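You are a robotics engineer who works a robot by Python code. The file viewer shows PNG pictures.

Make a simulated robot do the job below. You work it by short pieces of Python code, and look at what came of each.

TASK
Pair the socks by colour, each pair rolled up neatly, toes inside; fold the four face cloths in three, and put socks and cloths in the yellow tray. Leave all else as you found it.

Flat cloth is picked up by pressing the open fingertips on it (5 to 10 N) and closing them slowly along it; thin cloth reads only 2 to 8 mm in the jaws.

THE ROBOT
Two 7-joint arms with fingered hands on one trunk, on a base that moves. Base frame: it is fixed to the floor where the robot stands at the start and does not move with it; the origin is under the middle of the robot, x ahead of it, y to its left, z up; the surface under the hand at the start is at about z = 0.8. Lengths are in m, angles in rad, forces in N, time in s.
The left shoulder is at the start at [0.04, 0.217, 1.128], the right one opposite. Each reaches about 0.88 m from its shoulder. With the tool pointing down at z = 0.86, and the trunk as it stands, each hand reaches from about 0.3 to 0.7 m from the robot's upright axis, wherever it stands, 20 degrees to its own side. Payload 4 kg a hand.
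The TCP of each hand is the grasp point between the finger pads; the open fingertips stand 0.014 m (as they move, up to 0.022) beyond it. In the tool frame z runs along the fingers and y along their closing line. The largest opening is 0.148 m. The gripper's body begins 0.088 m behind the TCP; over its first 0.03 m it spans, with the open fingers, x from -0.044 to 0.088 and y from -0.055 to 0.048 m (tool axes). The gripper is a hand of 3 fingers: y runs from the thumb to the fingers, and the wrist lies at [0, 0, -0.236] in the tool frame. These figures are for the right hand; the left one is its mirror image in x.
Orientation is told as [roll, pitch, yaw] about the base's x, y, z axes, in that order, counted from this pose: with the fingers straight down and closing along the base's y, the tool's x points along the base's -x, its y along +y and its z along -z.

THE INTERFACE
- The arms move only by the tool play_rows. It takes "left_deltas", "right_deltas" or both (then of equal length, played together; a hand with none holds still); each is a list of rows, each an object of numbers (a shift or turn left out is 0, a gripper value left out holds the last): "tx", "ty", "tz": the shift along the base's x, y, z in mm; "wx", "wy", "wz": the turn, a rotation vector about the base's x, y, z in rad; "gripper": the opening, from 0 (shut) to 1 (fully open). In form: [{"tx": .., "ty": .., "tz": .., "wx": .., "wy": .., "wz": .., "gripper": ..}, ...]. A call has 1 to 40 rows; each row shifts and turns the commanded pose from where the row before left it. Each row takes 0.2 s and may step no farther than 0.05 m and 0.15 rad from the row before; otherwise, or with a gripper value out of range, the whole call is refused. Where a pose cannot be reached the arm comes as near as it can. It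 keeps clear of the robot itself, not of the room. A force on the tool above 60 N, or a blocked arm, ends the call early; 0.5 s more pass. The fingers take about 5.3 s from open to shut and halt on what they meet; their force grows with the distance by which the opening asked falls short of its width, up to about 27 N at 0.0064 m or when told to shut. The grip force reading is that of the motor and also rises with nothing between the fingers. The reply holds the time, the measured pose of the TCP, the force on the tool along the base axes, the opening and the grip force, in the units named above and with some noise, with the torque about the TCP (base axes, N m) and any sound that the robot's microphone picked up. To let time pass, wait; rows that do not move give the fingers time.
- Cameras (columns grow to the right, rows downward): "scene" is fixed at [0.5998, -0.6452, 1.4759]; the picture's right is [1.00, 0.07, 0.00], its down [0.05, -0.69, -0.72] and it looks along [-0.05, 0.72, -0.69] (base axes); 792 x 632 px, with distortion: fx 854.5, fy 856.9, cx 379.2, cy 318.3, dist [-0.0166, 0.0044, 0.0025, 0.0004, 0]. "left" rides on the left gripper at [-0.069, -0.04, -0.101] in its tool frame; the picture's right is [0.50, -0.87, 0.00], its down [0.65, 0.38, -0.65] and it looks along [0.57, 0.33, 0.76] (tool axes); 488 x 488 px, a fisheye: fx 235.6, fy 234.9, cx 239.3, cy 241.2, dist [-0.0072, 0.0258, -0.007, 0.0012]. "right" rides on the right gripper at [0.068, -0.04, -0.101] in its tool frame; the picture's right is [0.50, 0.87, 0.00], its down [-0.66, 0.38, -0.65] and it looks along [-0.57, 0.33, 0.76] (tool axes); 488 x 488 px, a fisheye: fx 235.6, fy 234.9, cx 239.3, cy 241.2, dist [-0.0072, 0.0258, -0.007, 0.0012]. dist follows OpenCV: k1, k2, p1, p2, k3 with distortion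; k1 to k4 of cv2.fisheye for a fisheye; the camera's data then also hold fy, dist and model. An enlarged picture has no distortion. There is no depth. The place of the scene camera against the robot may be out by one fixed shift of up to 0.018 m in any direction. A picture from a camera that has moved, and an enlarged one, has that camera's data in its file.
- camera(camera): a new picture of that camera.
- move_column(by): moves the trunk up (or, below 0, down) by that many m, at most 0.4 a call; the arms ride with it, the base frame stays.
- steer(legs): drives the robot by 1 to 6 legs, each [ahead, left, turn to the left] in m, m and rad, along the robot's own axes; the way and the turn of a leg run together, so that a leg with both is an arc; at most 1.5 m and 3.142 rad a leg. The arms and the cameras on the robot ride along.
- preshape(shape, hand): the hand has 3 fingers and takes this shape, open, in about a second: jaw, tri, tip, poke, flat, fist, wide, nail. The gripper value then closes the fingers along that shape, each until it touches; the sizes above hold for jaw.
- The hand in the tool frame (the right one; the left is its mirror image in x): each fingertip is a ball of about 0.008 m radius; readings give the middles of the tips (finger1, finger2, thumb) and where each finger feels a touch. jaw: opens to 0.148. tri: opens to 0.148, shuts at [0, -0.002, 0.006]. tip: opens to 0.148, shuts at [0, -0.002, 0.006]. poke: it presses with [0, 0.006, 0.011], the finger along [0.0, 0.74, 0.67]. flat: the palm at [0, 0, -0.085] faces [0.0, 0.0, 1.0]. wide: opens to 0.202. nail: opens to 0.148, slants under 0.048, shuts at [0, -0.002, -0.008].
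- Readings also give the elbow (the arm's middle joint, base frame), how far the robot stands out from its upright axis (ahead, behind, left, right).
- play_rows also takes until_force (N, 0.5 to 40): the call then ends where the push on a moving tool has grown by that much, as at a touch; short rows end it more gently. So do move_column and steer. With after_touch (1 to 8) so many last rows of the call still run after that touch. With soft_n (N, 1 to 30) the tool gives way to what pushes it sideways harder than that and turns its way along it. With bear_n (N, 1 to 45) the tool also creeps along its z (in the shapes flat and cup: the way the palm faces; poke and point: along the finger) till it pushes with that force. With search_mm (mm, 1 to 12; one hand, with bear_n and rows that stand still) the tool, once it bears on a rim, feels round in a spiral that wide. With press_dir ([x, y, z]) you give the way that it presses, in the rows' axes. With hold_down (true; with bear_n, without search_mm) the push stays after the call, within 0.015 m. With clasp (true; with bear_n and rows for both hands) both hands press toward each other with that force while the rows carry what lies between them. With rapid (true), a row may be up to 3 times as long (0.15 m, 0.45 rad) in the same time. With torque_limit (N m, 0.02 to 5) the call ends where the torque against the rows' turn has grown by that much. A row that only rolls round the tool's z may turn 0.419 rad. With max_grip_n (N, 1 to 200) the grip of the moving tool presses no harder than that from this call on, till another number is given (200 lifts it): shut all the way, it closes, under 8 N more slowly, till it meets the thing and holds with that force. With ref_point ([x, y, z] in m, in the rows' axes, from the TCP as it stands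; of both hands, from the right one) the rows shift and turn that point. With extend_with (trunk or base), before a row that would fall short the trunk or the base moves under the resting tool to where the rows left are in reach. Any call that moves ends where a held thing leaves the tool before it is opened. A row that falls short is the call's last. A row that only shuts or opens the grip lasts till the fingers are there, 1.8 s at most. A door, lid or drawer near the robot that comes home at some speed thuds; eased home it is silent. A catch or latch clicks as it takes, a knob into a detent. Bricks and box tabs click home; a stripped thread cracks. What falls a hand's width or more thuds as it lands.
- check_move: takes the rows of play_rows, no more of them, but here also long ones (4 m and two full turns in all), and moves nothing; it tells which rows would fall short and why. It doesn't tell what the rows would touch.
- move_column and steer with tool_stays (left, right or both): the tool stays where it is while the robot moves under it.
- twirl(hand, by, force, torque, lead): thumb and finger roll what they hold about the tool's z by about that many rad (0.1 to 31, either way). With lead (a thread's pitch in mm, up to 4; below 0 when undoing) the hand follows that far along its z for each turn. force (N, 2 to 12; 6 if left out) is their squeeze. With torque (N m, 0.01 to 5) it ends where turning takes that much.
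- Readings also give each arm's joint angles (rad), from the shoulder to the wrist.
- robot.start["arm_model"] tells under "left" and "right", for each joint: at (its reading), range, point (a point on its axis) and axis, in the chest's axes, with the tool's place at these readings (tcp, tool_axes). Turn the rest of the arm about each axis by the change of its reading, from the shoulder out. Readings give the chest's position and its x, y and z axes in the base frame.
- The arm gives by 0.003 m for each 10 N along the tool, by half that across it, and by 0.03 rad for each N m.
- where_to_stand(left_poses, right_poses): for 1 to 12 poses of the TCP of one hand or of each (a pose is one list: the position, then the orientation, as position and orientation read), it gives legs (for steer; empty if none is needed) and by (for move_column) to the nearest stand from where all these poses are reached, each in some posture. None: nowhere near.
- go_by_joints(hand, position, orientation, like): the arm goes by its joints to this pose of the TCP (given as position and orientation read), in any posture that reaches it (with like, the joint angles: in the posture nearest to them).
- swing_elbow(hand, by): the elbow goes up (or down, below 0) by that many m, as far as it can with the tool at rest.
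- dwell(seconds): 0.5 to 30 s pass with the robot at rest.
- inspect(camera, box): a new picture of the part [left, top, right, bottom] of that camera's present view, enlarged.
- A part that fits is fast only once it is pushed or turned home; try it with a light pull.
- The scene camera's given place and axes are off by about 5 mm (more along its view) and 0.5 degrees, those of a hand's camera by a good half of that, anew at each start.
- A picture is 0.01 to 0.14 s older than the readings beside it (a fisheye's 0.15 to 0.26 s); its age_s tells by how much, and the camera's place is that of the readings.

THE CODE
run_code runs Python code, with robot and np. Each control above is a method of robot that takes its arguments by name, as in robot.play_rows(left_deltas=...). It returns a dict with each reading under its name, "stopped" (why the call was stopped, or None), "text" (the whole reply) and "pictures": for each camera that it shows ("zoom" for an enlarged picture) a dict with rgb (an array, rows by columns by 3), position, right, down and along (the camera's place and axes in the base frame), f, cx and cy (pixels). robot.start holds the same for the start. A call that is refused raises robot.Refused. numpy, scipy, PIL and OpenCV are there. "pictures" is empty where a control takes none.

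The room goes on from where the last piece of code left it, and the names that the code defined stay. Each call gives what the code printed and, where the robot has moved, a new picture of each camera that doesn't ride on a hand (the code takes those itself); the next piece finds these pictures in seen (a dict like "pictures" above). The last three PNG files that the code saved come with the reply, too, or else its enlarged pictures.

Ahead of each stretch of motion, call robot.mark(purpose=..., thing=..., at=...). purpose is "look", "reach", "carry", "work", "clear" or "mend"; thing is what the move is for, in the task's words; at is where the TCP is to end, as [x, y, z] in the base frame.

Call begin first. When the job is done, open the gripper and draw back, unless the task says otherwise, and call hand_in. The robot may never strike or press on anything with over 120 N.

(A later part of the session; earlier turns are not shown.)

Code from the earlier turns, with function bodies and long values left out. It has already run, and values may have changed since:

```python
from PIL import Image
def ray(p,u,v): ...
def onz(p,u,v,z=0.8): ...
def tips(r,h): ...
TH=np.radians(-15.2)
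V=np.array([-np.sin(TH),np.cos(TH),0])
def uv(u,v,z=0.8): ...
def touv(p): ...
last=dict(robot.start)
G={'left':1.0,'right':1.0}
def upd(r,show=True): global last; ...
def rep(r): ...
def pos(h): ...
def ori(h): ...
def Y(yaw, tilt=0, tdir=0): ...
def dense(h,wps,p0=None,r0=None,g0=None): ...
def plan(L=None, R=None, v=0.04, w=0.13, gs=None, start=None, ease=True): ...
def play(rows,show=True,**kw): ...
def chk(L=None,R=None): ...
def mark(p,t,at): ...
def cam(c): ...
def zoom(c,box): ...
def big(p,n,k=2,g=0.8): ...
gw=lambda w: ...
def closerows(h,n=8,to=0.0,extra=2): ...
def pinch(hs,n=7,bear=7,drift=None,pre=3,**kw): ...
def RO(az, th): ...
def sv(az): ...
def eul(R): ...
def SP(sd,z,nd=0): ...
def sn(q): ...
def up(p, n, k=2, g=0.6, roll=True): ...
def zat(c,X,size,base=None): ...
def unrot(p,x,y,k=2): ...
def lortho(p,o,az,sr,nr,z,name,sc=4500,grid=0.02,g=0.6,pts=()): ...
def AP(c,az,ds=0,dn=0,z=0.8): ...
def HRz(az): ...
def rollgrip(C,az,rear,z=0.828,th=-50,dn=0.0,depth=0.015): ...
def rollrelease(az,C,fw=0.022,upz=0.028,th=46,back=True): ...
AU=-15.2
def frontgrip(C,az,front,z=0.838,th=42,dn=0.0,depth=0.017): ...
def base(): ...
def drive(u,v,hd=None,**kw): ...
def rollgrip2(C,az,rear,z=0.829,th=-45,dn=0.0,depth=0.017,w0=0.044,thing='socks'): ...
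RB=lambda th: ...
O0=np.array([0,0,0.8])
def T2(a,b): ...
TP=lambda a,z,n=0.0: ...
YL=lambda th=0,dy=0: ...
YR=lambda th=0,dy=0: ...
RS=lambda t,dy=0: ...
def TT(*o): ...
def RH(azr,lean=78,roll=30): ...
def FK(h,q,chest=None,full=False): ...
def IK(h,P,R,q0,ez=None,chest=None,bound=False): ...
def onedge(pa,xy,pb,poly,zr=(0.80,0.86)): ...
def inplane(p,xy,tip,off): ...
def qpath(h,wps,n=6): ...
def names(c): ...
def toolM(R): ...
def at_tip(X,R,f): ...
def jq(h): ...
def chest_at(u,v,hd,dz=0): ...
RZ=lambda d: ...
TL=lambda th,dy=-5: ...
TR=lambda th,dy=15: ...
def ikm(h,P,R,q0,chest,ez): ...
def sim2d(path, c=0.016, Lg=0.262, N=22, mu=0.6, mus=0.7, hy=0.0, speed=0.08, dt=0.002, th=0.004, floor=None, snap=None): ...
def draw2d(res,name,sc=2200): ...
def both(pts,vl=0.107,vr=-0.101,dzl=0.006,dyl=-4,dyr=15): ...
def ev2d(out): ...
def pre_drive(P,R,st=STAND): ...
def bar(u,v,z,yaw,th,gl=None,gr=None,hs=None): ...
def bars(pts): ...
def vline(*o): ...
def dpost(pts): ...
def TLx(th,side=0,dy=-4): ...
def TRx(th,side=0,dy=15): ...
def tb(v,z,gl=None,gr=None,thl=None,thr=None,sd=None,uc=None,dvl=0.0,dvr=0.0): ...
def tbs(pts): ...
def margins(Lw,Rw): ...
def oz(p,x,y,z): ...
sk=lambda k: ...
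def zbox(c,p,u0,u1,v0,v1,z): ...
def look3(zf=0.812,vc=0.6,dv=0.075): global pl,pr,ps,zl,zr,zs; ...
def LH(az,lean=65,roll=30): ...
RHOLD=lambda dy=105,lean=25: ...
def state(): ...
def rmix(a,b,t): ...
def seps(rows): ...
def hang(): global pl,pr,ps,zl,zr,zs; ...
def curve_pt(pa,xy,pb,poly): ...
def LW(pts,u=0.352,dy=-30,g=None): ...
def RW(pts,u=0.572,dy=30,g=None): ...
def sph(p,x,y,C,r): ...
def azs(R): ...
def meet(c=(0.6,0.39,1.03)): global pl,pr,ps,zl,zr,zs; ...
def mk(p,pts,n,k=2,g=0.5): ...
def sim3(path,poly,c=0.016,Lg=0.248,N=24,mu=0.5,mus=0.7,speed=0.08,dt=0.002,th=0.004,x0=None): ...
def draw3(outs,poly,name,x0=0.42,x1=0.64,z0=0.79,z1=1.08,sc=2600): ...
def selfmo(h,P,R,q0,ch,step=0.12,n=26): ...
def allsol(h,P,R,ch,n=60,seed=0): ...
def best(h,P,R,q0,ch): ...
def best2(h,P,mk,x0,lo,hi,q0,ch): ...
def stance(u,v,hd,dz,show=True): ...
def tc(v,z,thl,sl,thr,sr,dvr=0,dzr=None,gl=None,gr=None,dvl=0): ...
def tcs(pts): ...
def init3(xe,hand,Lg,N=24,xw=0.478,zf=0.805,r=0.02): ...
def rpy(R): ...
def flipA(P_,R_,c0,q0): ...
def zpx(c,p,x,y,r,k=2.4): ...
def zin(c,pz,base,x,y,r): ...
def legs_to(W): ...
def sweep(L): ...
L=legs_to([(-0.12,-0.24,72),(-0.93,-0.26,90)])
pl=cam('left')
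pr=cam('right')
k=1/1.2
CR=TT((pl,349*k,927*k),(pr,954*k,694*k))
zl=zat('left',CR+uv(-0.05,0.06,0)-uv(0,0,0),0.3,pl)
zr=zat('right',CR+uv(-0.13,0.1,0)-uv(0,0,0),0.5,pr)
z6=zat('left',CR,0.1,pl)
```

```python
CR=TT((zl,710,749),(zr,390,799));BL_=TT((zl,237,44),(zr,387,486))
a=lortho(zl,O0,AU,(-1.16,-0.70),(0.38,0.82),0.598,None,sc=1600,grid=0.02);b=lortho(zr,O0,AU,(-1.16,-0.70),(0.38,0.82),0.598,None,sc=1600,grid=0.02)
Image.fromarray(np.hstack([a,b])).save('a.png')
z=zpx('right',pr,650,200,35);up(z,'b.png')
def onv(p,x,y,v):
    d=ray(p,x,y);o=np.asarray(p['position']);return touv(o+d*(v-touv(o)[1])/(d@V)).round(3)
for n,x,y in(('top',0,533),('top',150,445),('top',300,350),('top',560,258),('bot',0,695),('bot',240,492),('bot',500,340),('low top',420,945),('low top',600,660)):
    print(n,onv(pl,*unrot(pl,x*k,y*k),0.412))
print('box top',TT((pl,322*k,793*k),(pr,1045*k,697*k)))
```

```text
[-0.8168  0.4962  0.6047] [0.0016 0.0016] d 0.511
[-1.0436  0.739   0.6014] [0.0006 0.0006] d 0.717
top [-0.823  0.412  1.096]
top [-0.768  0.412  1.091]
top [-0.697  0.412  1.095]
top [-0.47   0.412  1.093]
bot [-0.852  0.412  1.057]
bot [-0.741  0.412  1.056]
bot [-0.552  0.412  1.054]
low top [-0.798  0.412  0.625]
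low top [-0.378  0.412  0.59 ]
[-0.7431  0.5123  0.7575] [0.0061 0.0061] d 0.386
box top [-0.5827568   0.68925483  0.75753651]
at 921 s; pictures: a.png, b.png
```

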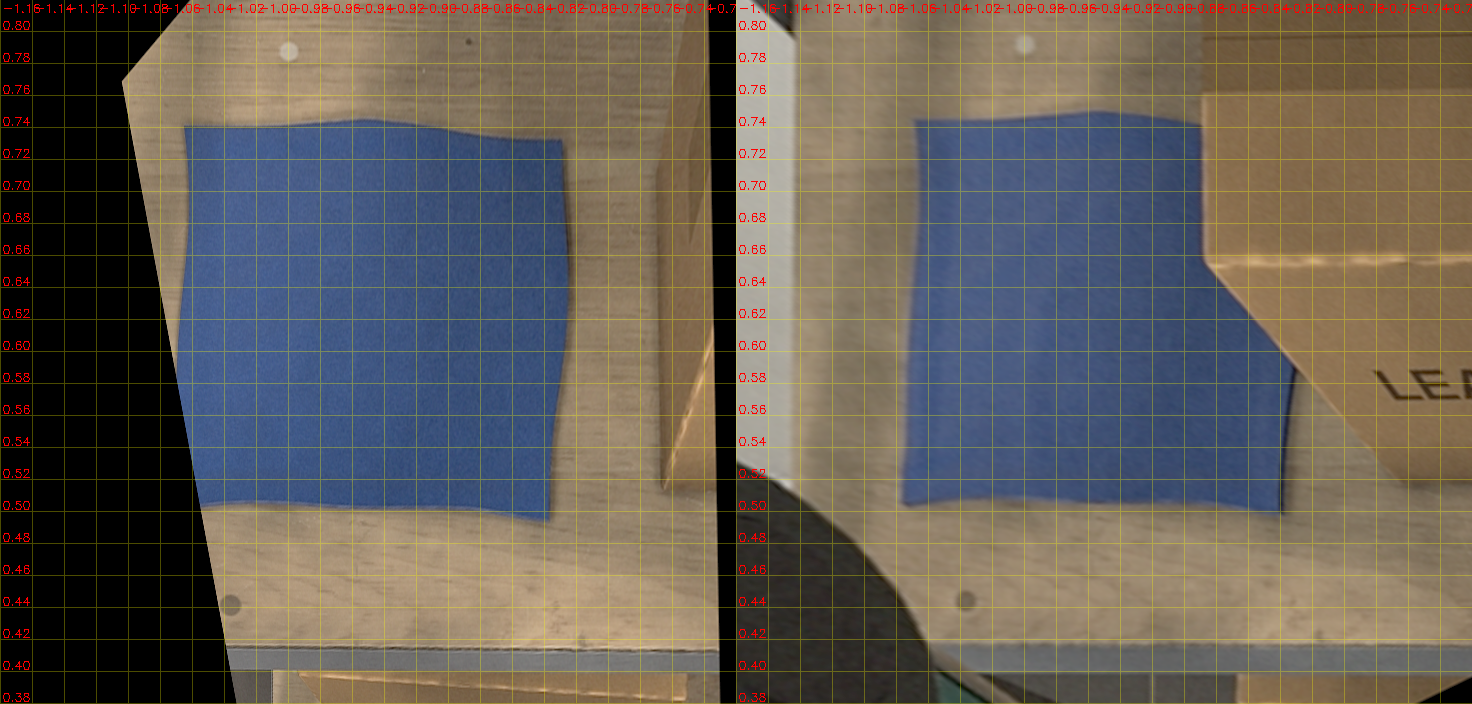

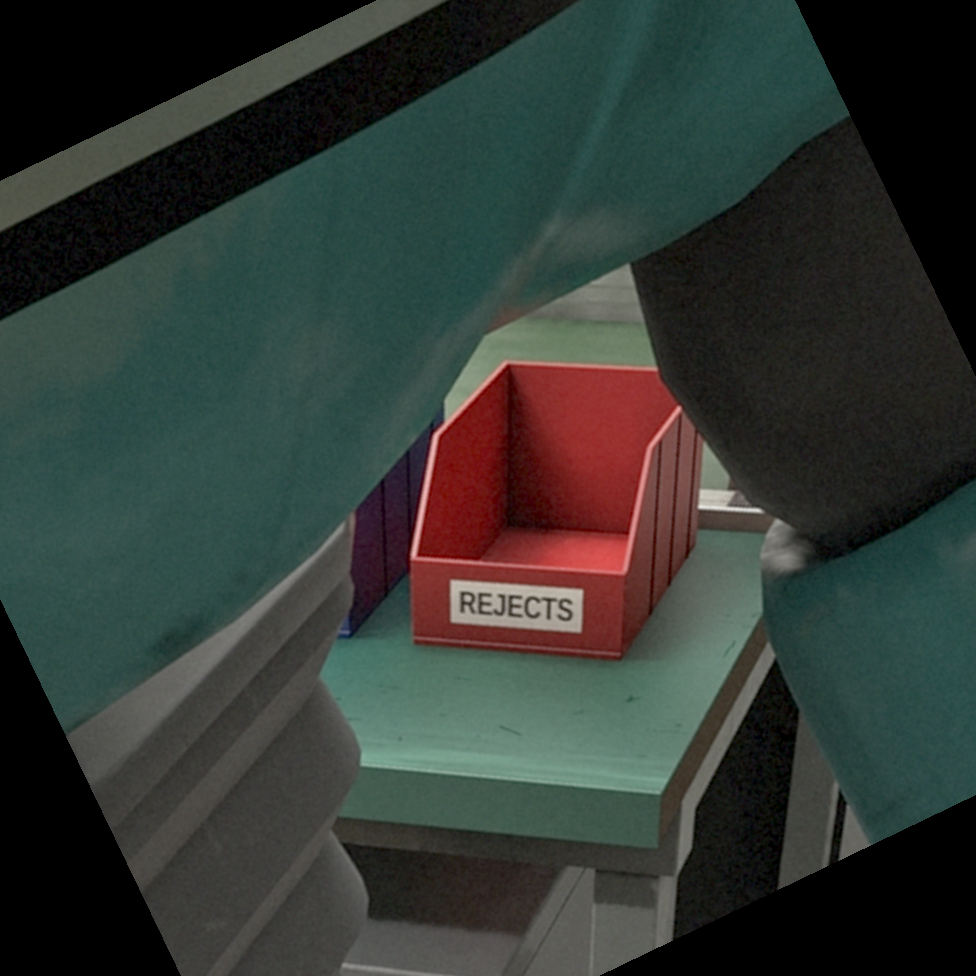

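```python
bb=touv([*base()[:2],0]);c3=chest_at(bb[0],bb[1],89.7,-0.2)
Rp=Y(44.8+15,0,0);print(azs(Rp))
def pathchk(h,W,ch,q=None):
    q=jq(h) if q is None else q
    for P_,R_ in W:
        q,e,pts,mg=ikm(h,P_,R_,q,ch,ch[0][2]+0.02+0.45*(P_[2]-0.83-(ch[0][2]-1.126)));print('  ',h[0],touv(P_).round(2),q.round(2),f'j{mg.argmin()+1}:{mg.min():.2f} e{e*1000:.0f}','elbow',touv(pts[3]).round(2),'wrist',touv(pts[5]).round(2))
    return q
r0=ori('right');l0=ori('left')
Rpre=Y(44.8+15,12,AU-90)
WR=[(uv(-0.68,0.17,0.79),rmix(r0,Rpre,0.5)),(uv(bb[0]+0.05,0.125,0.70),Rpre)]
Lpre=RZ(35)*l0
WL=[(uv(-0.93,0.2,0.88),rmix(l0,Lpre,0.5)),(uv(bb[0]-0.18,0.08,0.88),Lpre)]
qr=pathchk('right',WR,c3);ql=pathchk('left',WL,c3)
c4=chest_at(-1.07,-0.07,90,-0.2)
pathchk('right',[(uv(-1.02,0.43,0.675),Y(59.8,6,AU-90)),(uv(-1.022,0.534,0.65),Rp),(uv(-1.022,0.534,0.617),Rp)],c4,qr)
# front-left post
for x,y in((986,385),(975,425),(850,610),(810,665)):
    print(onv(pr,*unrot(pr,x*k,y*k),0.412))
z=zat('right',uv(-1.1,0.43,0.75),0.5,pr);up(z,'a.png')
```

```text
[(-105, np.float64(0.0)), (165, np.float64(0.0)), (0, np.float64(-1.0))]
   r [-0.68  0.17  0.79] [ 1.95  0.95 -1.73  2.19 -2.09  1.81  1.51] j4:0.32 e0 elbow [-0.43 -0.01  1.01] wrist [-0.68  0.11  1.02]
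   r [-0.88  0.12  0.7 ] [ 1.43  0.37 -1.4   2.23 -2.62  2.26  2.82] j7:0.18 e0 elbow [-0.61  0.12  0.88] wrist [-0.88  0.08  0.93]
   l [-0.93  0.2   0.88] [ 1.93  0.22 -1.45  1.79 -2.25  2.17  1.73] j5:0.61 e0 elbow [-1.19  0.11  1.06] wrist [-0.92  0.13  1.1 ]
   l [-1.11  0.08  0.88] [ 1.99  0.67 -1.31  2.38 -2.12  2.39  2.05] j4:0.13 e0 elbow [-1.35  0.05  1.06] wrist [-1.07  0.01  1.1 ]
   r [-1.02  0.43  0.68] [ 1.55  0.36 -1.61  1.74 -2.27  1.83  2.64] j7:0.36 e0 elbow [-0.75  0.32  0.92] wrist [-1.02  0.41  0.91]
   r [-1.02  0.53  0.65] [ 1.66  0.12 -1.96  1.04 -1.75  1.55  2.24] j2:0.52 e0 elbow [-0.84  0.34  0.95] wrist [-1.02  0.53  0.89]
   r [-1.02  0.53  0.62] [ 1.64  0.1  -2.05  1.01 -1.66  1.45  2.26] j2:0.50 e0 elbow [-0.84  0.34  0.94] wrist [-1.02  0.53  0.85]
[-1.089  0.412  0.863]
[-1.056  0.412  0.821]
[-1.085  0.412  0.356]
[-1.089  0.412  0.126]
at 921 s; pictures: a.png
```

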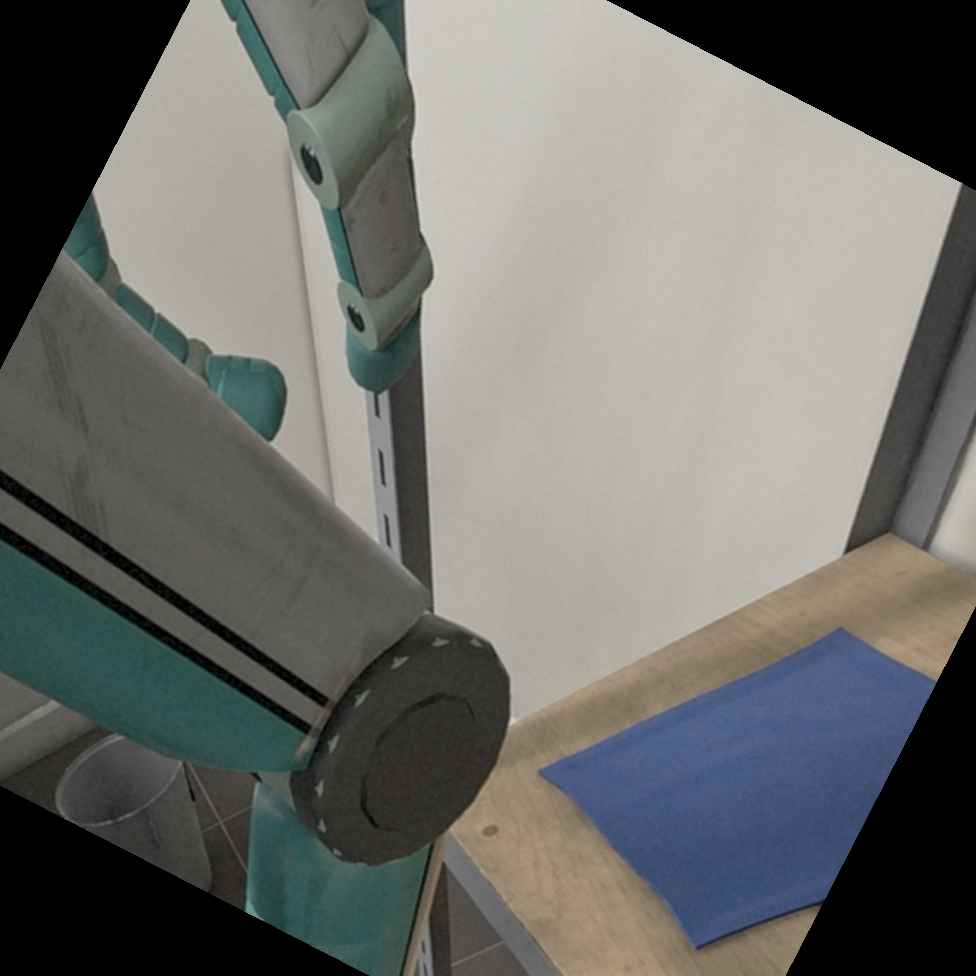

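```python
Rpre=Y(44.8+35,10,AU-90)
mark('reach','blue face cloth',uv(-0.94,0.39,0.69))
r=upd(robot.move_column(by=-0.2),False);print(r['stopped'])
r0=ori('right');l0=ori('left');Lpre=RZ(30)*l0
Rw=[(uv(-0.645,0.18,0.775),rmix(r0,Rpre,0.5),None),(uv(-0.81,0.215,0.69),Rpre,gw(0.039))]
Lw=[(uv(-0.92,0.21,0.865),rmix(l0,Lpre,0.5),None),(uv(-1.08,0.12,0.87),Lpre,gw(0.04))]
rows=plan(Lw,Rw,v=0.04,w=0.13);t=robot.check_move(**rows)['text'];print(t[:200])
if 'every row' in t:
    r=play(rows);state()
    if not r['stopped']:
        r=drive(-1.055,-0.09,90);state()
pl=cam('left');pr=cam('right');up(pl,'a.png',k=2);up(pr,'b.png',k=2)
```

```text
None
every row is in reach
left fingertips at the last pose, as now bent (base frame): [[-1.015, 0.378, 0.856], [-0.987, 0.409, 0.865], [-1.029, 0.417, 0.87]]
right fingertips at the last pose, as now bent
t=928.6 stop=None
 l p=[-1.0096, 0.3998, 0.8696] o=[-0.24, 0.22, -2.31] F=[-0.1, -0.2, 0.1] w=0.0384 gf=0.0
 r p=[-0.7241, 0.4203, 0.6902] o=[-0.02, -0.18, 1.39] F=[1.5, 0.7, 0.6] w=0.0378 gf=0.0 | left joints allow a turn about the tool's z of: [5.236, -0.873] ; right joints allow a turn about the tool's z of: [1.047, -5.585] ; stops so far: 1
L [-1.079  0.121  0.87 ] R [-0.809  0.216  0.69 ] post 0.393 [ 2.3   0.61 -1.78  2.3  -1.85  1.81  2.17] [ 1.4   0.54 -1.34  1.99 -2.58  2.14  2.13]
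t=930.7 stop=None
 l p=[-1.085, 0.6055, 0.869] o=[-0.24, 0.22, -2.3] F=[-1.1, 0.1, 0.1] w=0.0384 gf=0.0
 r p=[-0.7992, 0.6269, 0.6898] o=[-0.02, -0.18, 1.39] F=[1.0, 0.3, 0.5] w=0.0378 gf=0.0 | stops so far: 1
base [-1.0486 -0.0835  0.    ] 89.51262602846776 [0.53, 0.28, 0.47, 0.45]
L [-1.206  0.3    0.869] R [-0.936  0.395  0.69 ] post 0.216 [ 2.3   0.62 -1.78  2.3  -1.85  1.81  2.17] [ 1.4   0.54 -1.34  1.99 -2.58  2.14  2.13]
at 931 s; pictures: scene, a.png, b.png
```

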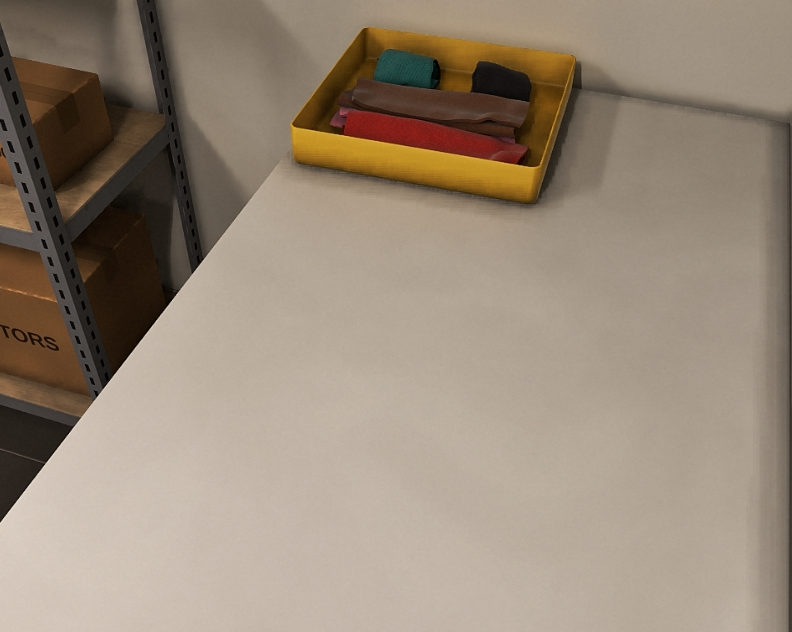

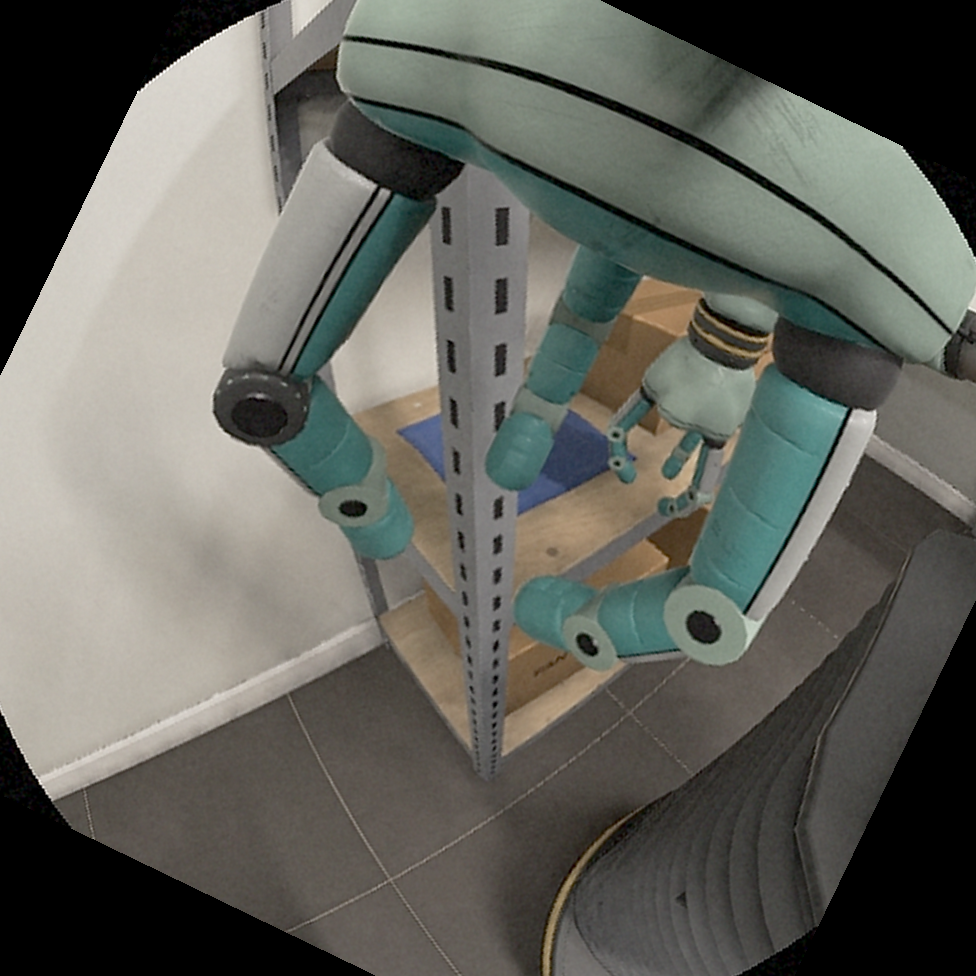

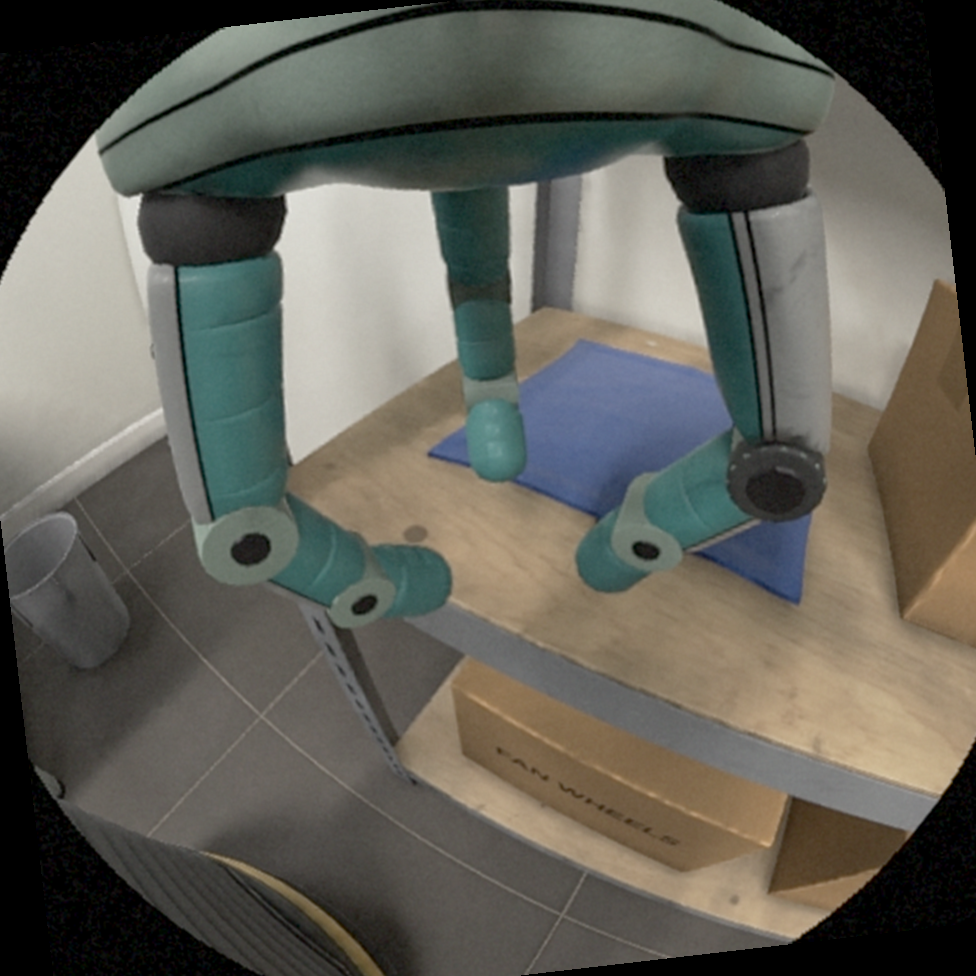

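```python
BLc=TT((pl,397,432),(pr,581,340))
for z_ in(0.598,0.602,0.606):print(touv(onz(pr,*unrot(pr,429,453),z_)).round(4),touv(onz(pr,*unrot(pr,799,600),z_)).round(4))
FLc=touv(onz(pr,*unrot(pr,429,453),0.603))
Pp=uv(FLc[0]+0.029,FLc[1]+0.029,0.642)
Rw=[(uv(-0.975,0.475,0.672),Y(44.8+24,4,AU-90),None),(Pp,Y(44.8+15),None)]
rows=plan(None,Rw,v=0.022,w=0.1);t=robot.check_move(**rows)['text'];print(t[:200])
if 'every row' in t:
    mark('reach','blue face cloth',Pp);r=play(rows);state()
    pr2=cam('right');zr=zat('right',uv(FLc[0]+0.03,FLc[1]+0.03,0.603),0.14,pr2)
    T_=tips(last,'right');print([touv(x).round(4) for x in T_])
    lortho(zr,O0,AU,(FLc[0]-0.03,FLc[0]+0.1),(FLc[1]-0.03,FLc[1]+0.1),0.603,'a.png',sc=7000,grid=0.01,pts=T_)
    up(pr2,'b.png');pl=cam('left');up(zat('left',Pp+[0,0,0.15],0.5,pl),'c.png')
```

```text
[-1.0413  0.7418  0.5962] [0.0036 0.0036] d 0.545
[-1.0521  0.5065  0.598 ] [-0.8109  0.5023  0.598 ]
[-1.0486  0.5022  0.602 ] [-0.8127  0.4981  0.602 ]
[-1.045  0.498  0.606] [-0.8145  0.4939  0.606 ]
every row is in reach
right fingertips at the last pose, as now bent (base frame): [[-0.868, 0.765, 0.636], [-0.845, 0.805, 0.636], [-0.82, 0.764, 0.636]]
t=933.2 stop=None
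 l p=[-1.0854, 0.6048, 0.8694] o=[-0.24, 0.22, -2.3] F=[-0.9, 0.3, 0.1] w=0.0384 gf=0.1
 r p=[-0.8447, 0.7783, 0.6423] o=[-0.0, 0.0, 1.05] F=[1.3, 0.2, 0.1] w=0.0378 gf=0.1 | right joints allow a turn about the tool's z of: [1.047, -5.061] ; stops so far: 1
L [-1.206  0.299  0.869] R [-1.019  0.53   0.642] post 0.216 [ 2.3   0.62 -1.78  2.3  -1.85  1.81  2.17] [ 1.41  0.08 -1.38  0.93 -2.46  1.98  2.01]
[array([-1.0391,  0.5098,  0.6356]), array([-1.0264,  0.5558,  0.6366]), array([-0.9924,  0.5225,  0.6368])]
at 933 s; pictures: scene, a.png, b.png, c.png
```

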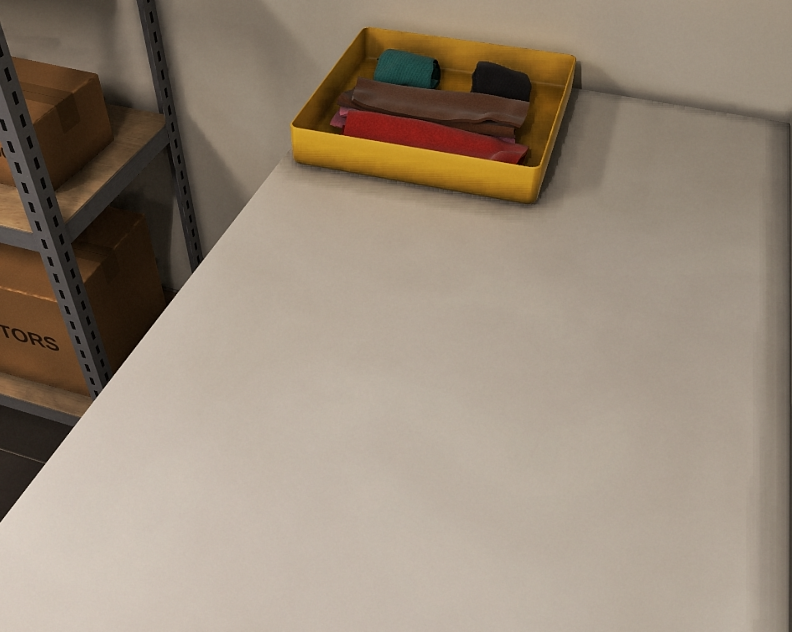

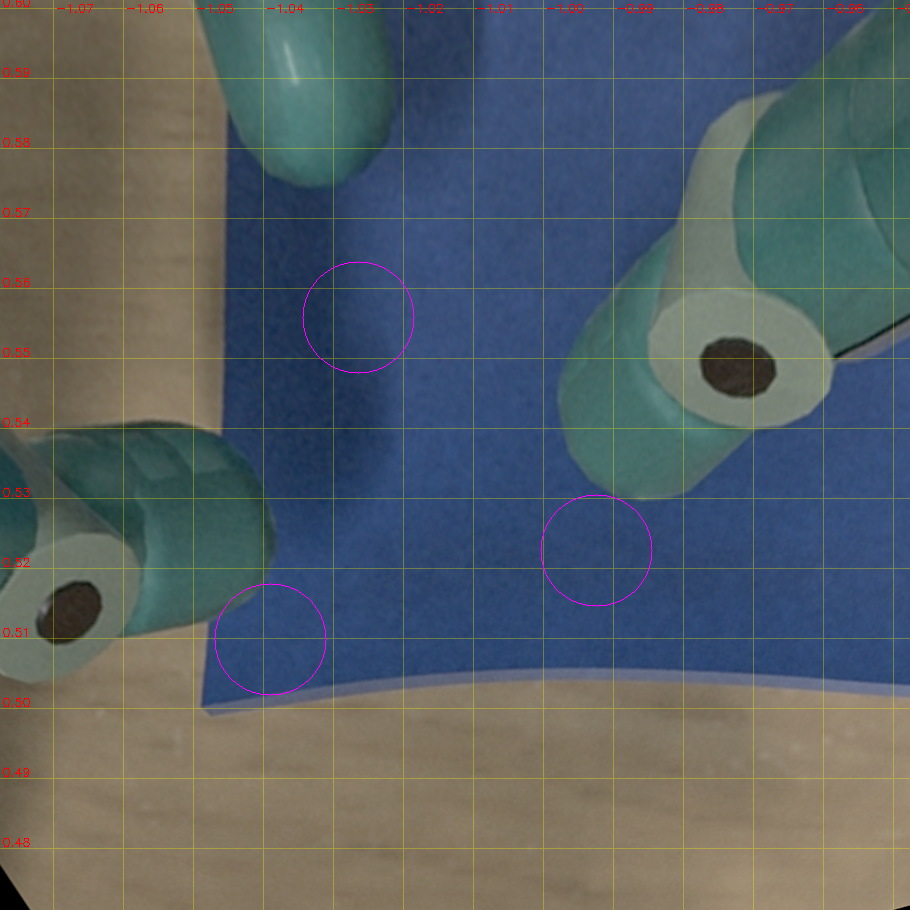

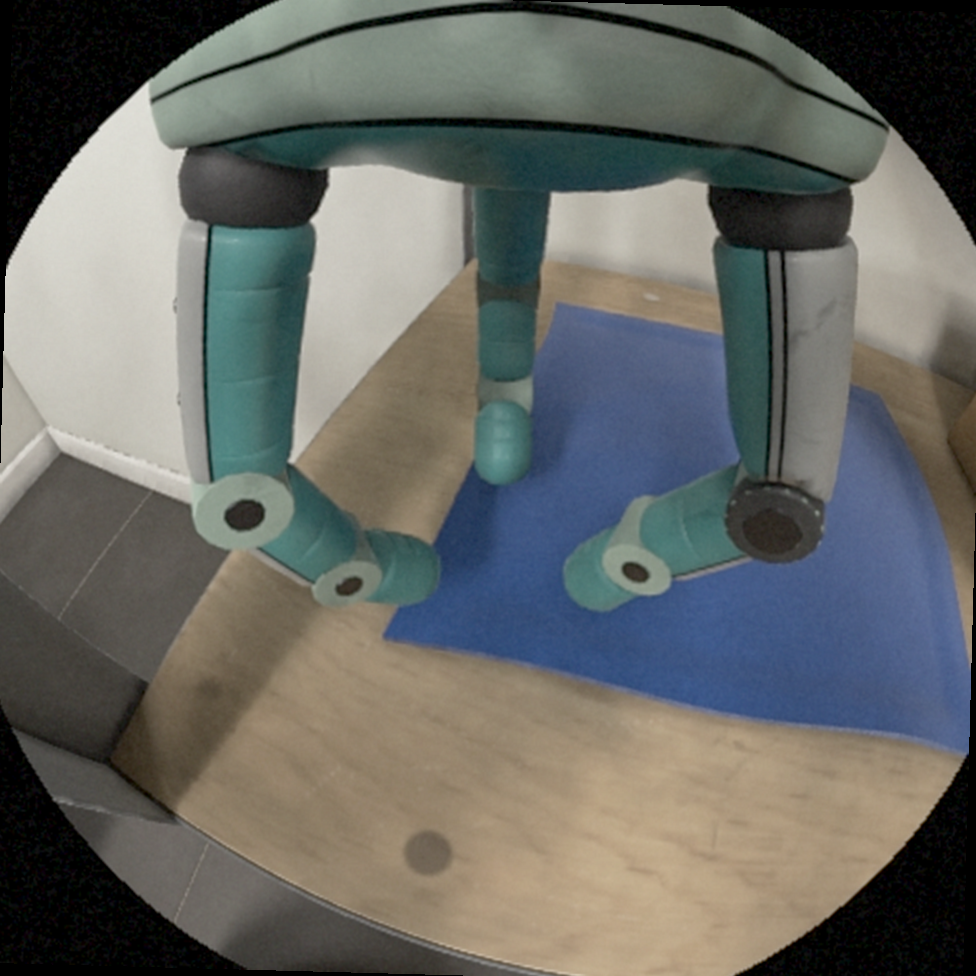

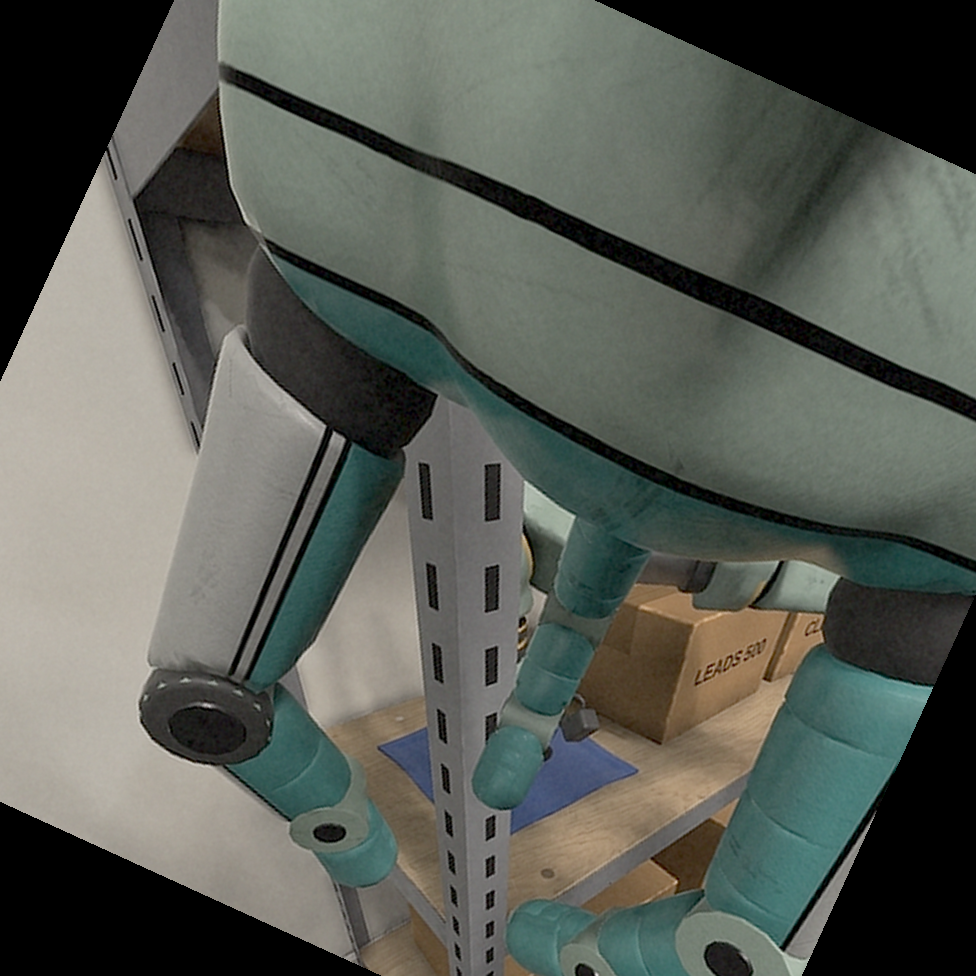

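```python
Pq=uv(-1.017,0.533,0.626)
mark('reach','blue face cloth',uv(-1.017,0.533,0.616))
rows=plan(None,[(Pq,Y(44.8+15),None)],v=0.008,w=0.1,ease=False)
rows['right_deltas']+=[dict(tz=-3)]*6
r=play(rows,until_force=5)
if r['stopped']:
    mark('work','blue face cloth',pos('right'))
    r=pinch(['right'],n=10,bear=9,pre=4)
state();pr=cam('right');up(zat('right',pos('right'),0.14,pr),'a.png');up(pr,'b.png')
```

```text
t=935.7 stop=stopped in row 9 (right hand): the force on the tool changed by as much as was asked; the commanded pose now lies on the row's line, as far along as the tool got
 l p=[-1.0853, 0.6049, 0.8692] o=[-0.24, 0.22, -2.3] F=[-0.9, 0.1, 0.4] w=0.0384 gf=0.1
 r p=[-0.8414, 0.7822, 0.6139] o=[0.0, -0.0, 1.04] F=[1.5, 0.1, 1.4] w=0.0386 gf=0.0 | right_touch: [-, -, [0.0019, -0.0295, 0.0151]] ; right joints allow a turn about the tool's z of: [1.047, -5.061] ; stops so far: 1 ; stopped in row 9 (right hand): the force on the tool changed by as much as was asked; the commanded pose now lies on the row's line, as far along as the tool got
t=937.6 stop=stopped in row 5 (right hand): the held thing left the tool; the commanded pose is now the measured one
 l p=[-1.0857, 0.6046, 0.8695] o=[-0.24, 0.23, -2.3] F=[-0.6, -0.1, 0.8] w=0.0384 gf=0.0
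 r p=[-0.8426, 0.7817, 0.613] o=[0.0, -0.0, 1.04] F=[0.1, 1.9, 9.1] w=0.0357 gf=0.1 | right_touch: [[0.0207, 0.0093, 0.0142], [-0.0195, 0.0118, 0.0144], [0.0014, -0.0252, 0.0134]] ; right joints allow a turn about the tool's z of: [1.047, -5.061] ; stops so far: 1 ; stopped in row 5 (right hand): the held thing left the tool; the commanded pose is now the measured one
L [-1.206  0.299  0.87 ] R [-1.018  0.533  0.613] post 0.217 [ 2.3   0.62 -1.78  2.3  -1.85  1.81  2.17] [ 1.36  0.07 -1.37  0.89 -2.47  1.91  2.02]
at 938 s; pictures: scene, a.png, b.png
```

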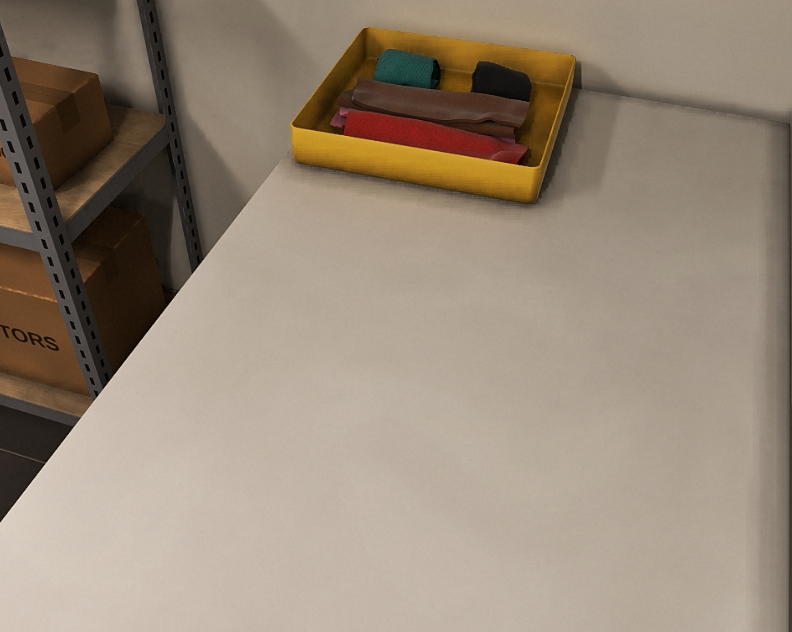

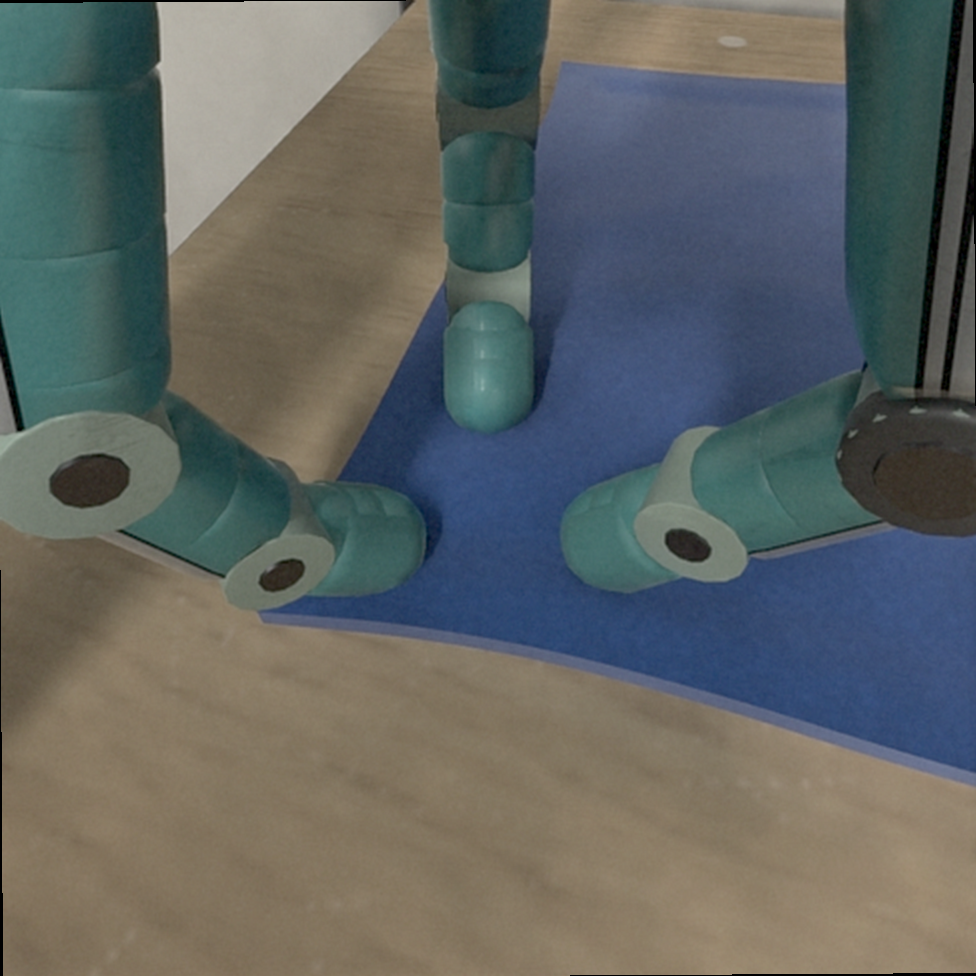

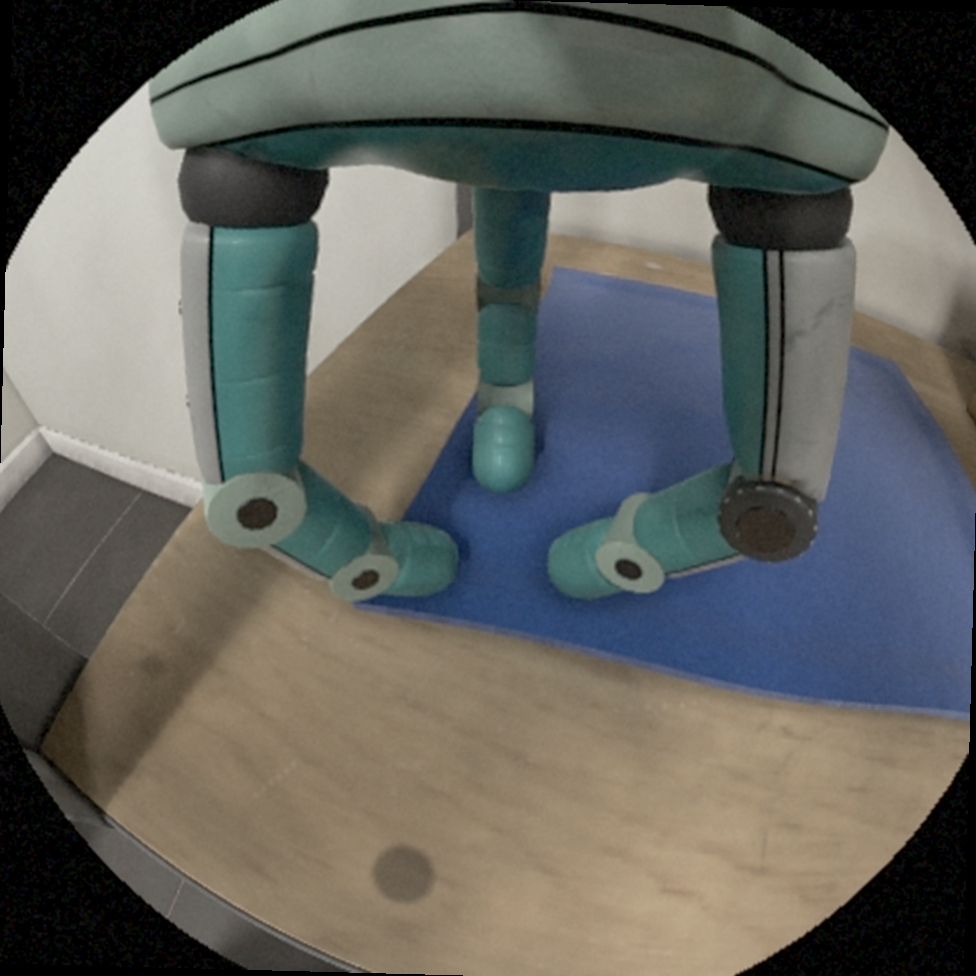

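```python
G['right']=gw(0.034)
r=pinch(['right'],n=9,bear=9,pre=1)
state();pr=cam('right');up(zat('right',pos('right'),0.14,pr),'a.png');up(pr,'b.png')
```

```text
t=939.5 stop=stopped in row 5 (right hand): the held thing left the tool; the commanded pose is now the measured one
 l p=[-1.0854, 0.605, 0.8693] o=[-0.24, 0.22, -2.3] F=[-0.4, 0.5, -0.3] w=0.0384 gf=0.0
 r p=[-0.8406, 0.7818, 0.6097] o=[0.0, -0.0, 1.04] F=[1.9, -0.1, 1.8] w=0.0168 gf=15.5 | right joints allow a turn about the tool's z of: [1.047, -5.061] ; stops so far: 1 ; stopped in row 5 (right hand): the held thing left the tool; the commanded pose is now the measured one
L [-1.206  0.299  0.869] R [-1.016  0.534  0.61 ] post 0.216 [ 2.3   0.62 -1.78  2.3  -1.85  1.81  2.17] [ 1.36  0.07 -1.37  0.89 -2.47  1.91  2.02]
at 939 s; pictures: scene, a.png, b.png
```

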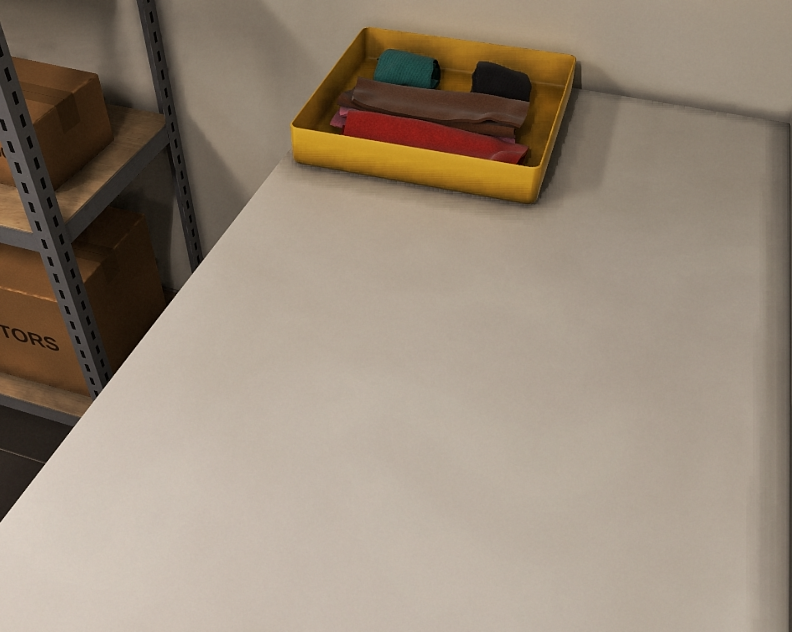

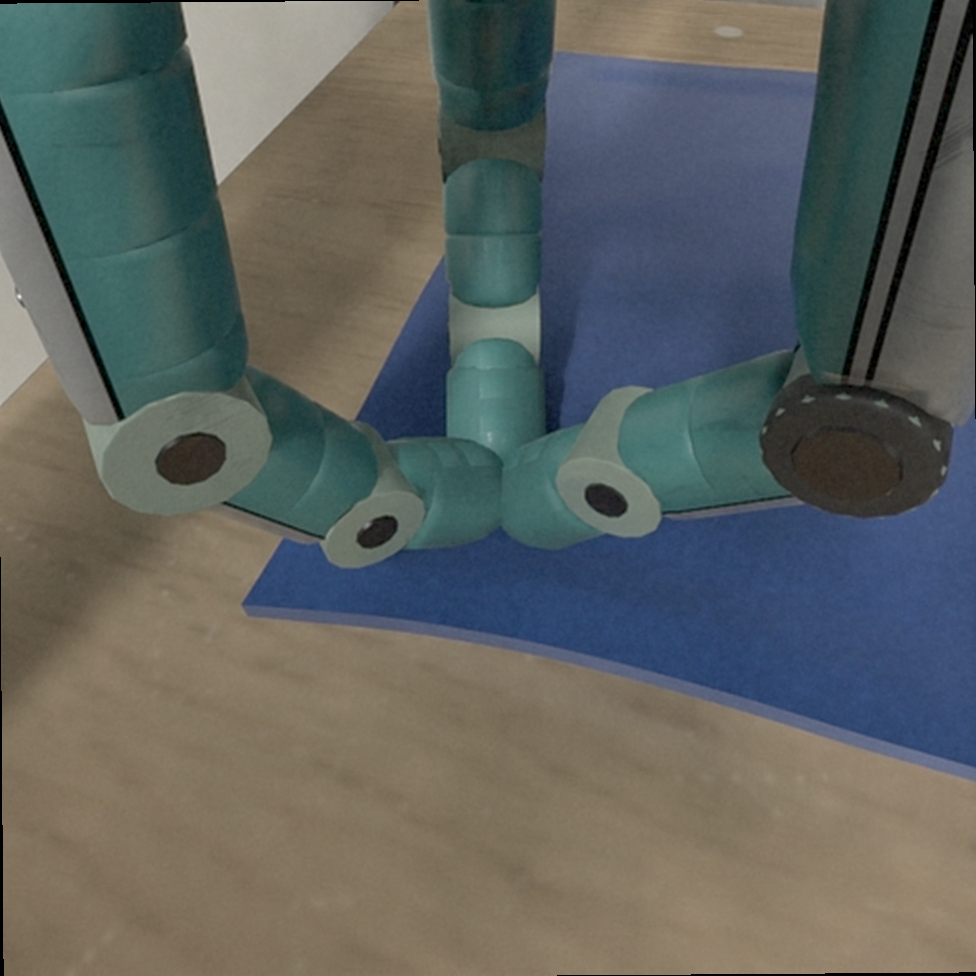

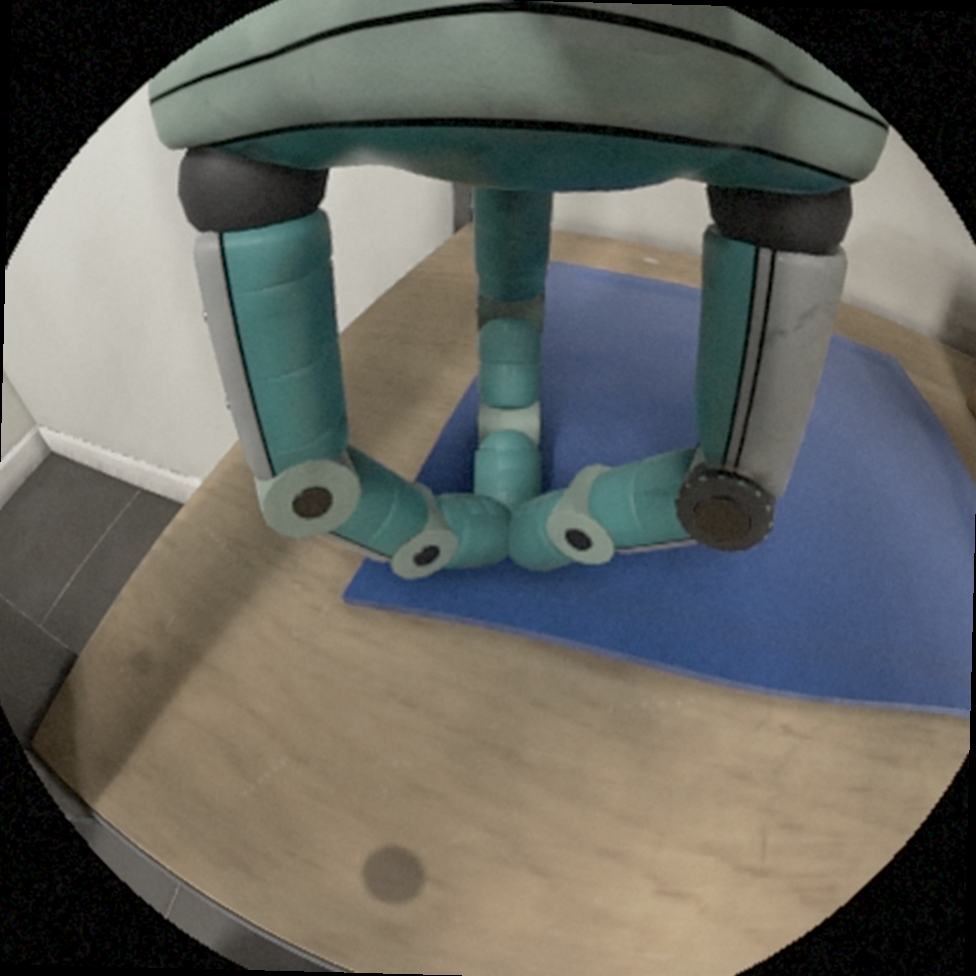

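```python
print(touv(onz(pr,*unrot(pr,343,596),0.6)).round(4))
for x,y in((30,747),(107,815),(250,915),(380,965)):print('board',touv(onz(pr,*unrot(pr,x,y),0.597)).round(4))
for x,y in((110,760),(180,820),(400,932)):print('board',touv(onz(pr2,*unrot(pr2,x,y),0.597)).round(4))
lortho(pr2,O0,AU,(-1.14,-0.78),(0.38,0.60),0.597,'a.png',sc=3500,grid=0.02)
Rd=Y(44.8+120)
Rw=[(uv(-1.005,0.54,0.632),Y(44.8+25),gw(0.025)),(uv(-0.945,0.565,0.642),Y(44.8+108),gw(0.06)),(uv(-0.930,0.570,0.632),Rd,gw(0.066))]
G['right']=gw(0.017)
rows=plan(None,Rw,v=0.02,w=0.14,gs=0.036);print(len(rows['right_deltas']),robot.check_move(**rows)['text'])
```

```text
[-1.0508  0.5021  0.6   ]
board [-1.1295  0.4135  0.597 ]
board [-1.0891  0.4151  0.597 ]
board [-1.0404  0.4152  0.597 ]
board [-1.009   0.4177  0.597 ]
board [-1.1275  0.4152  0.597 ]
board [-1.0896  0.4133  0.597 ]
board [-1.0124  0.4139  0.597 ]
15 every row is in reach
right fingertips at the last pose, as now bent (base frame): [[-0.742, 0.789, 0.63], [-0.754, 0.793, 0.63], [-0.745, 0.802, 0.629]]
at 939 s; pictures: scene, a.png
```

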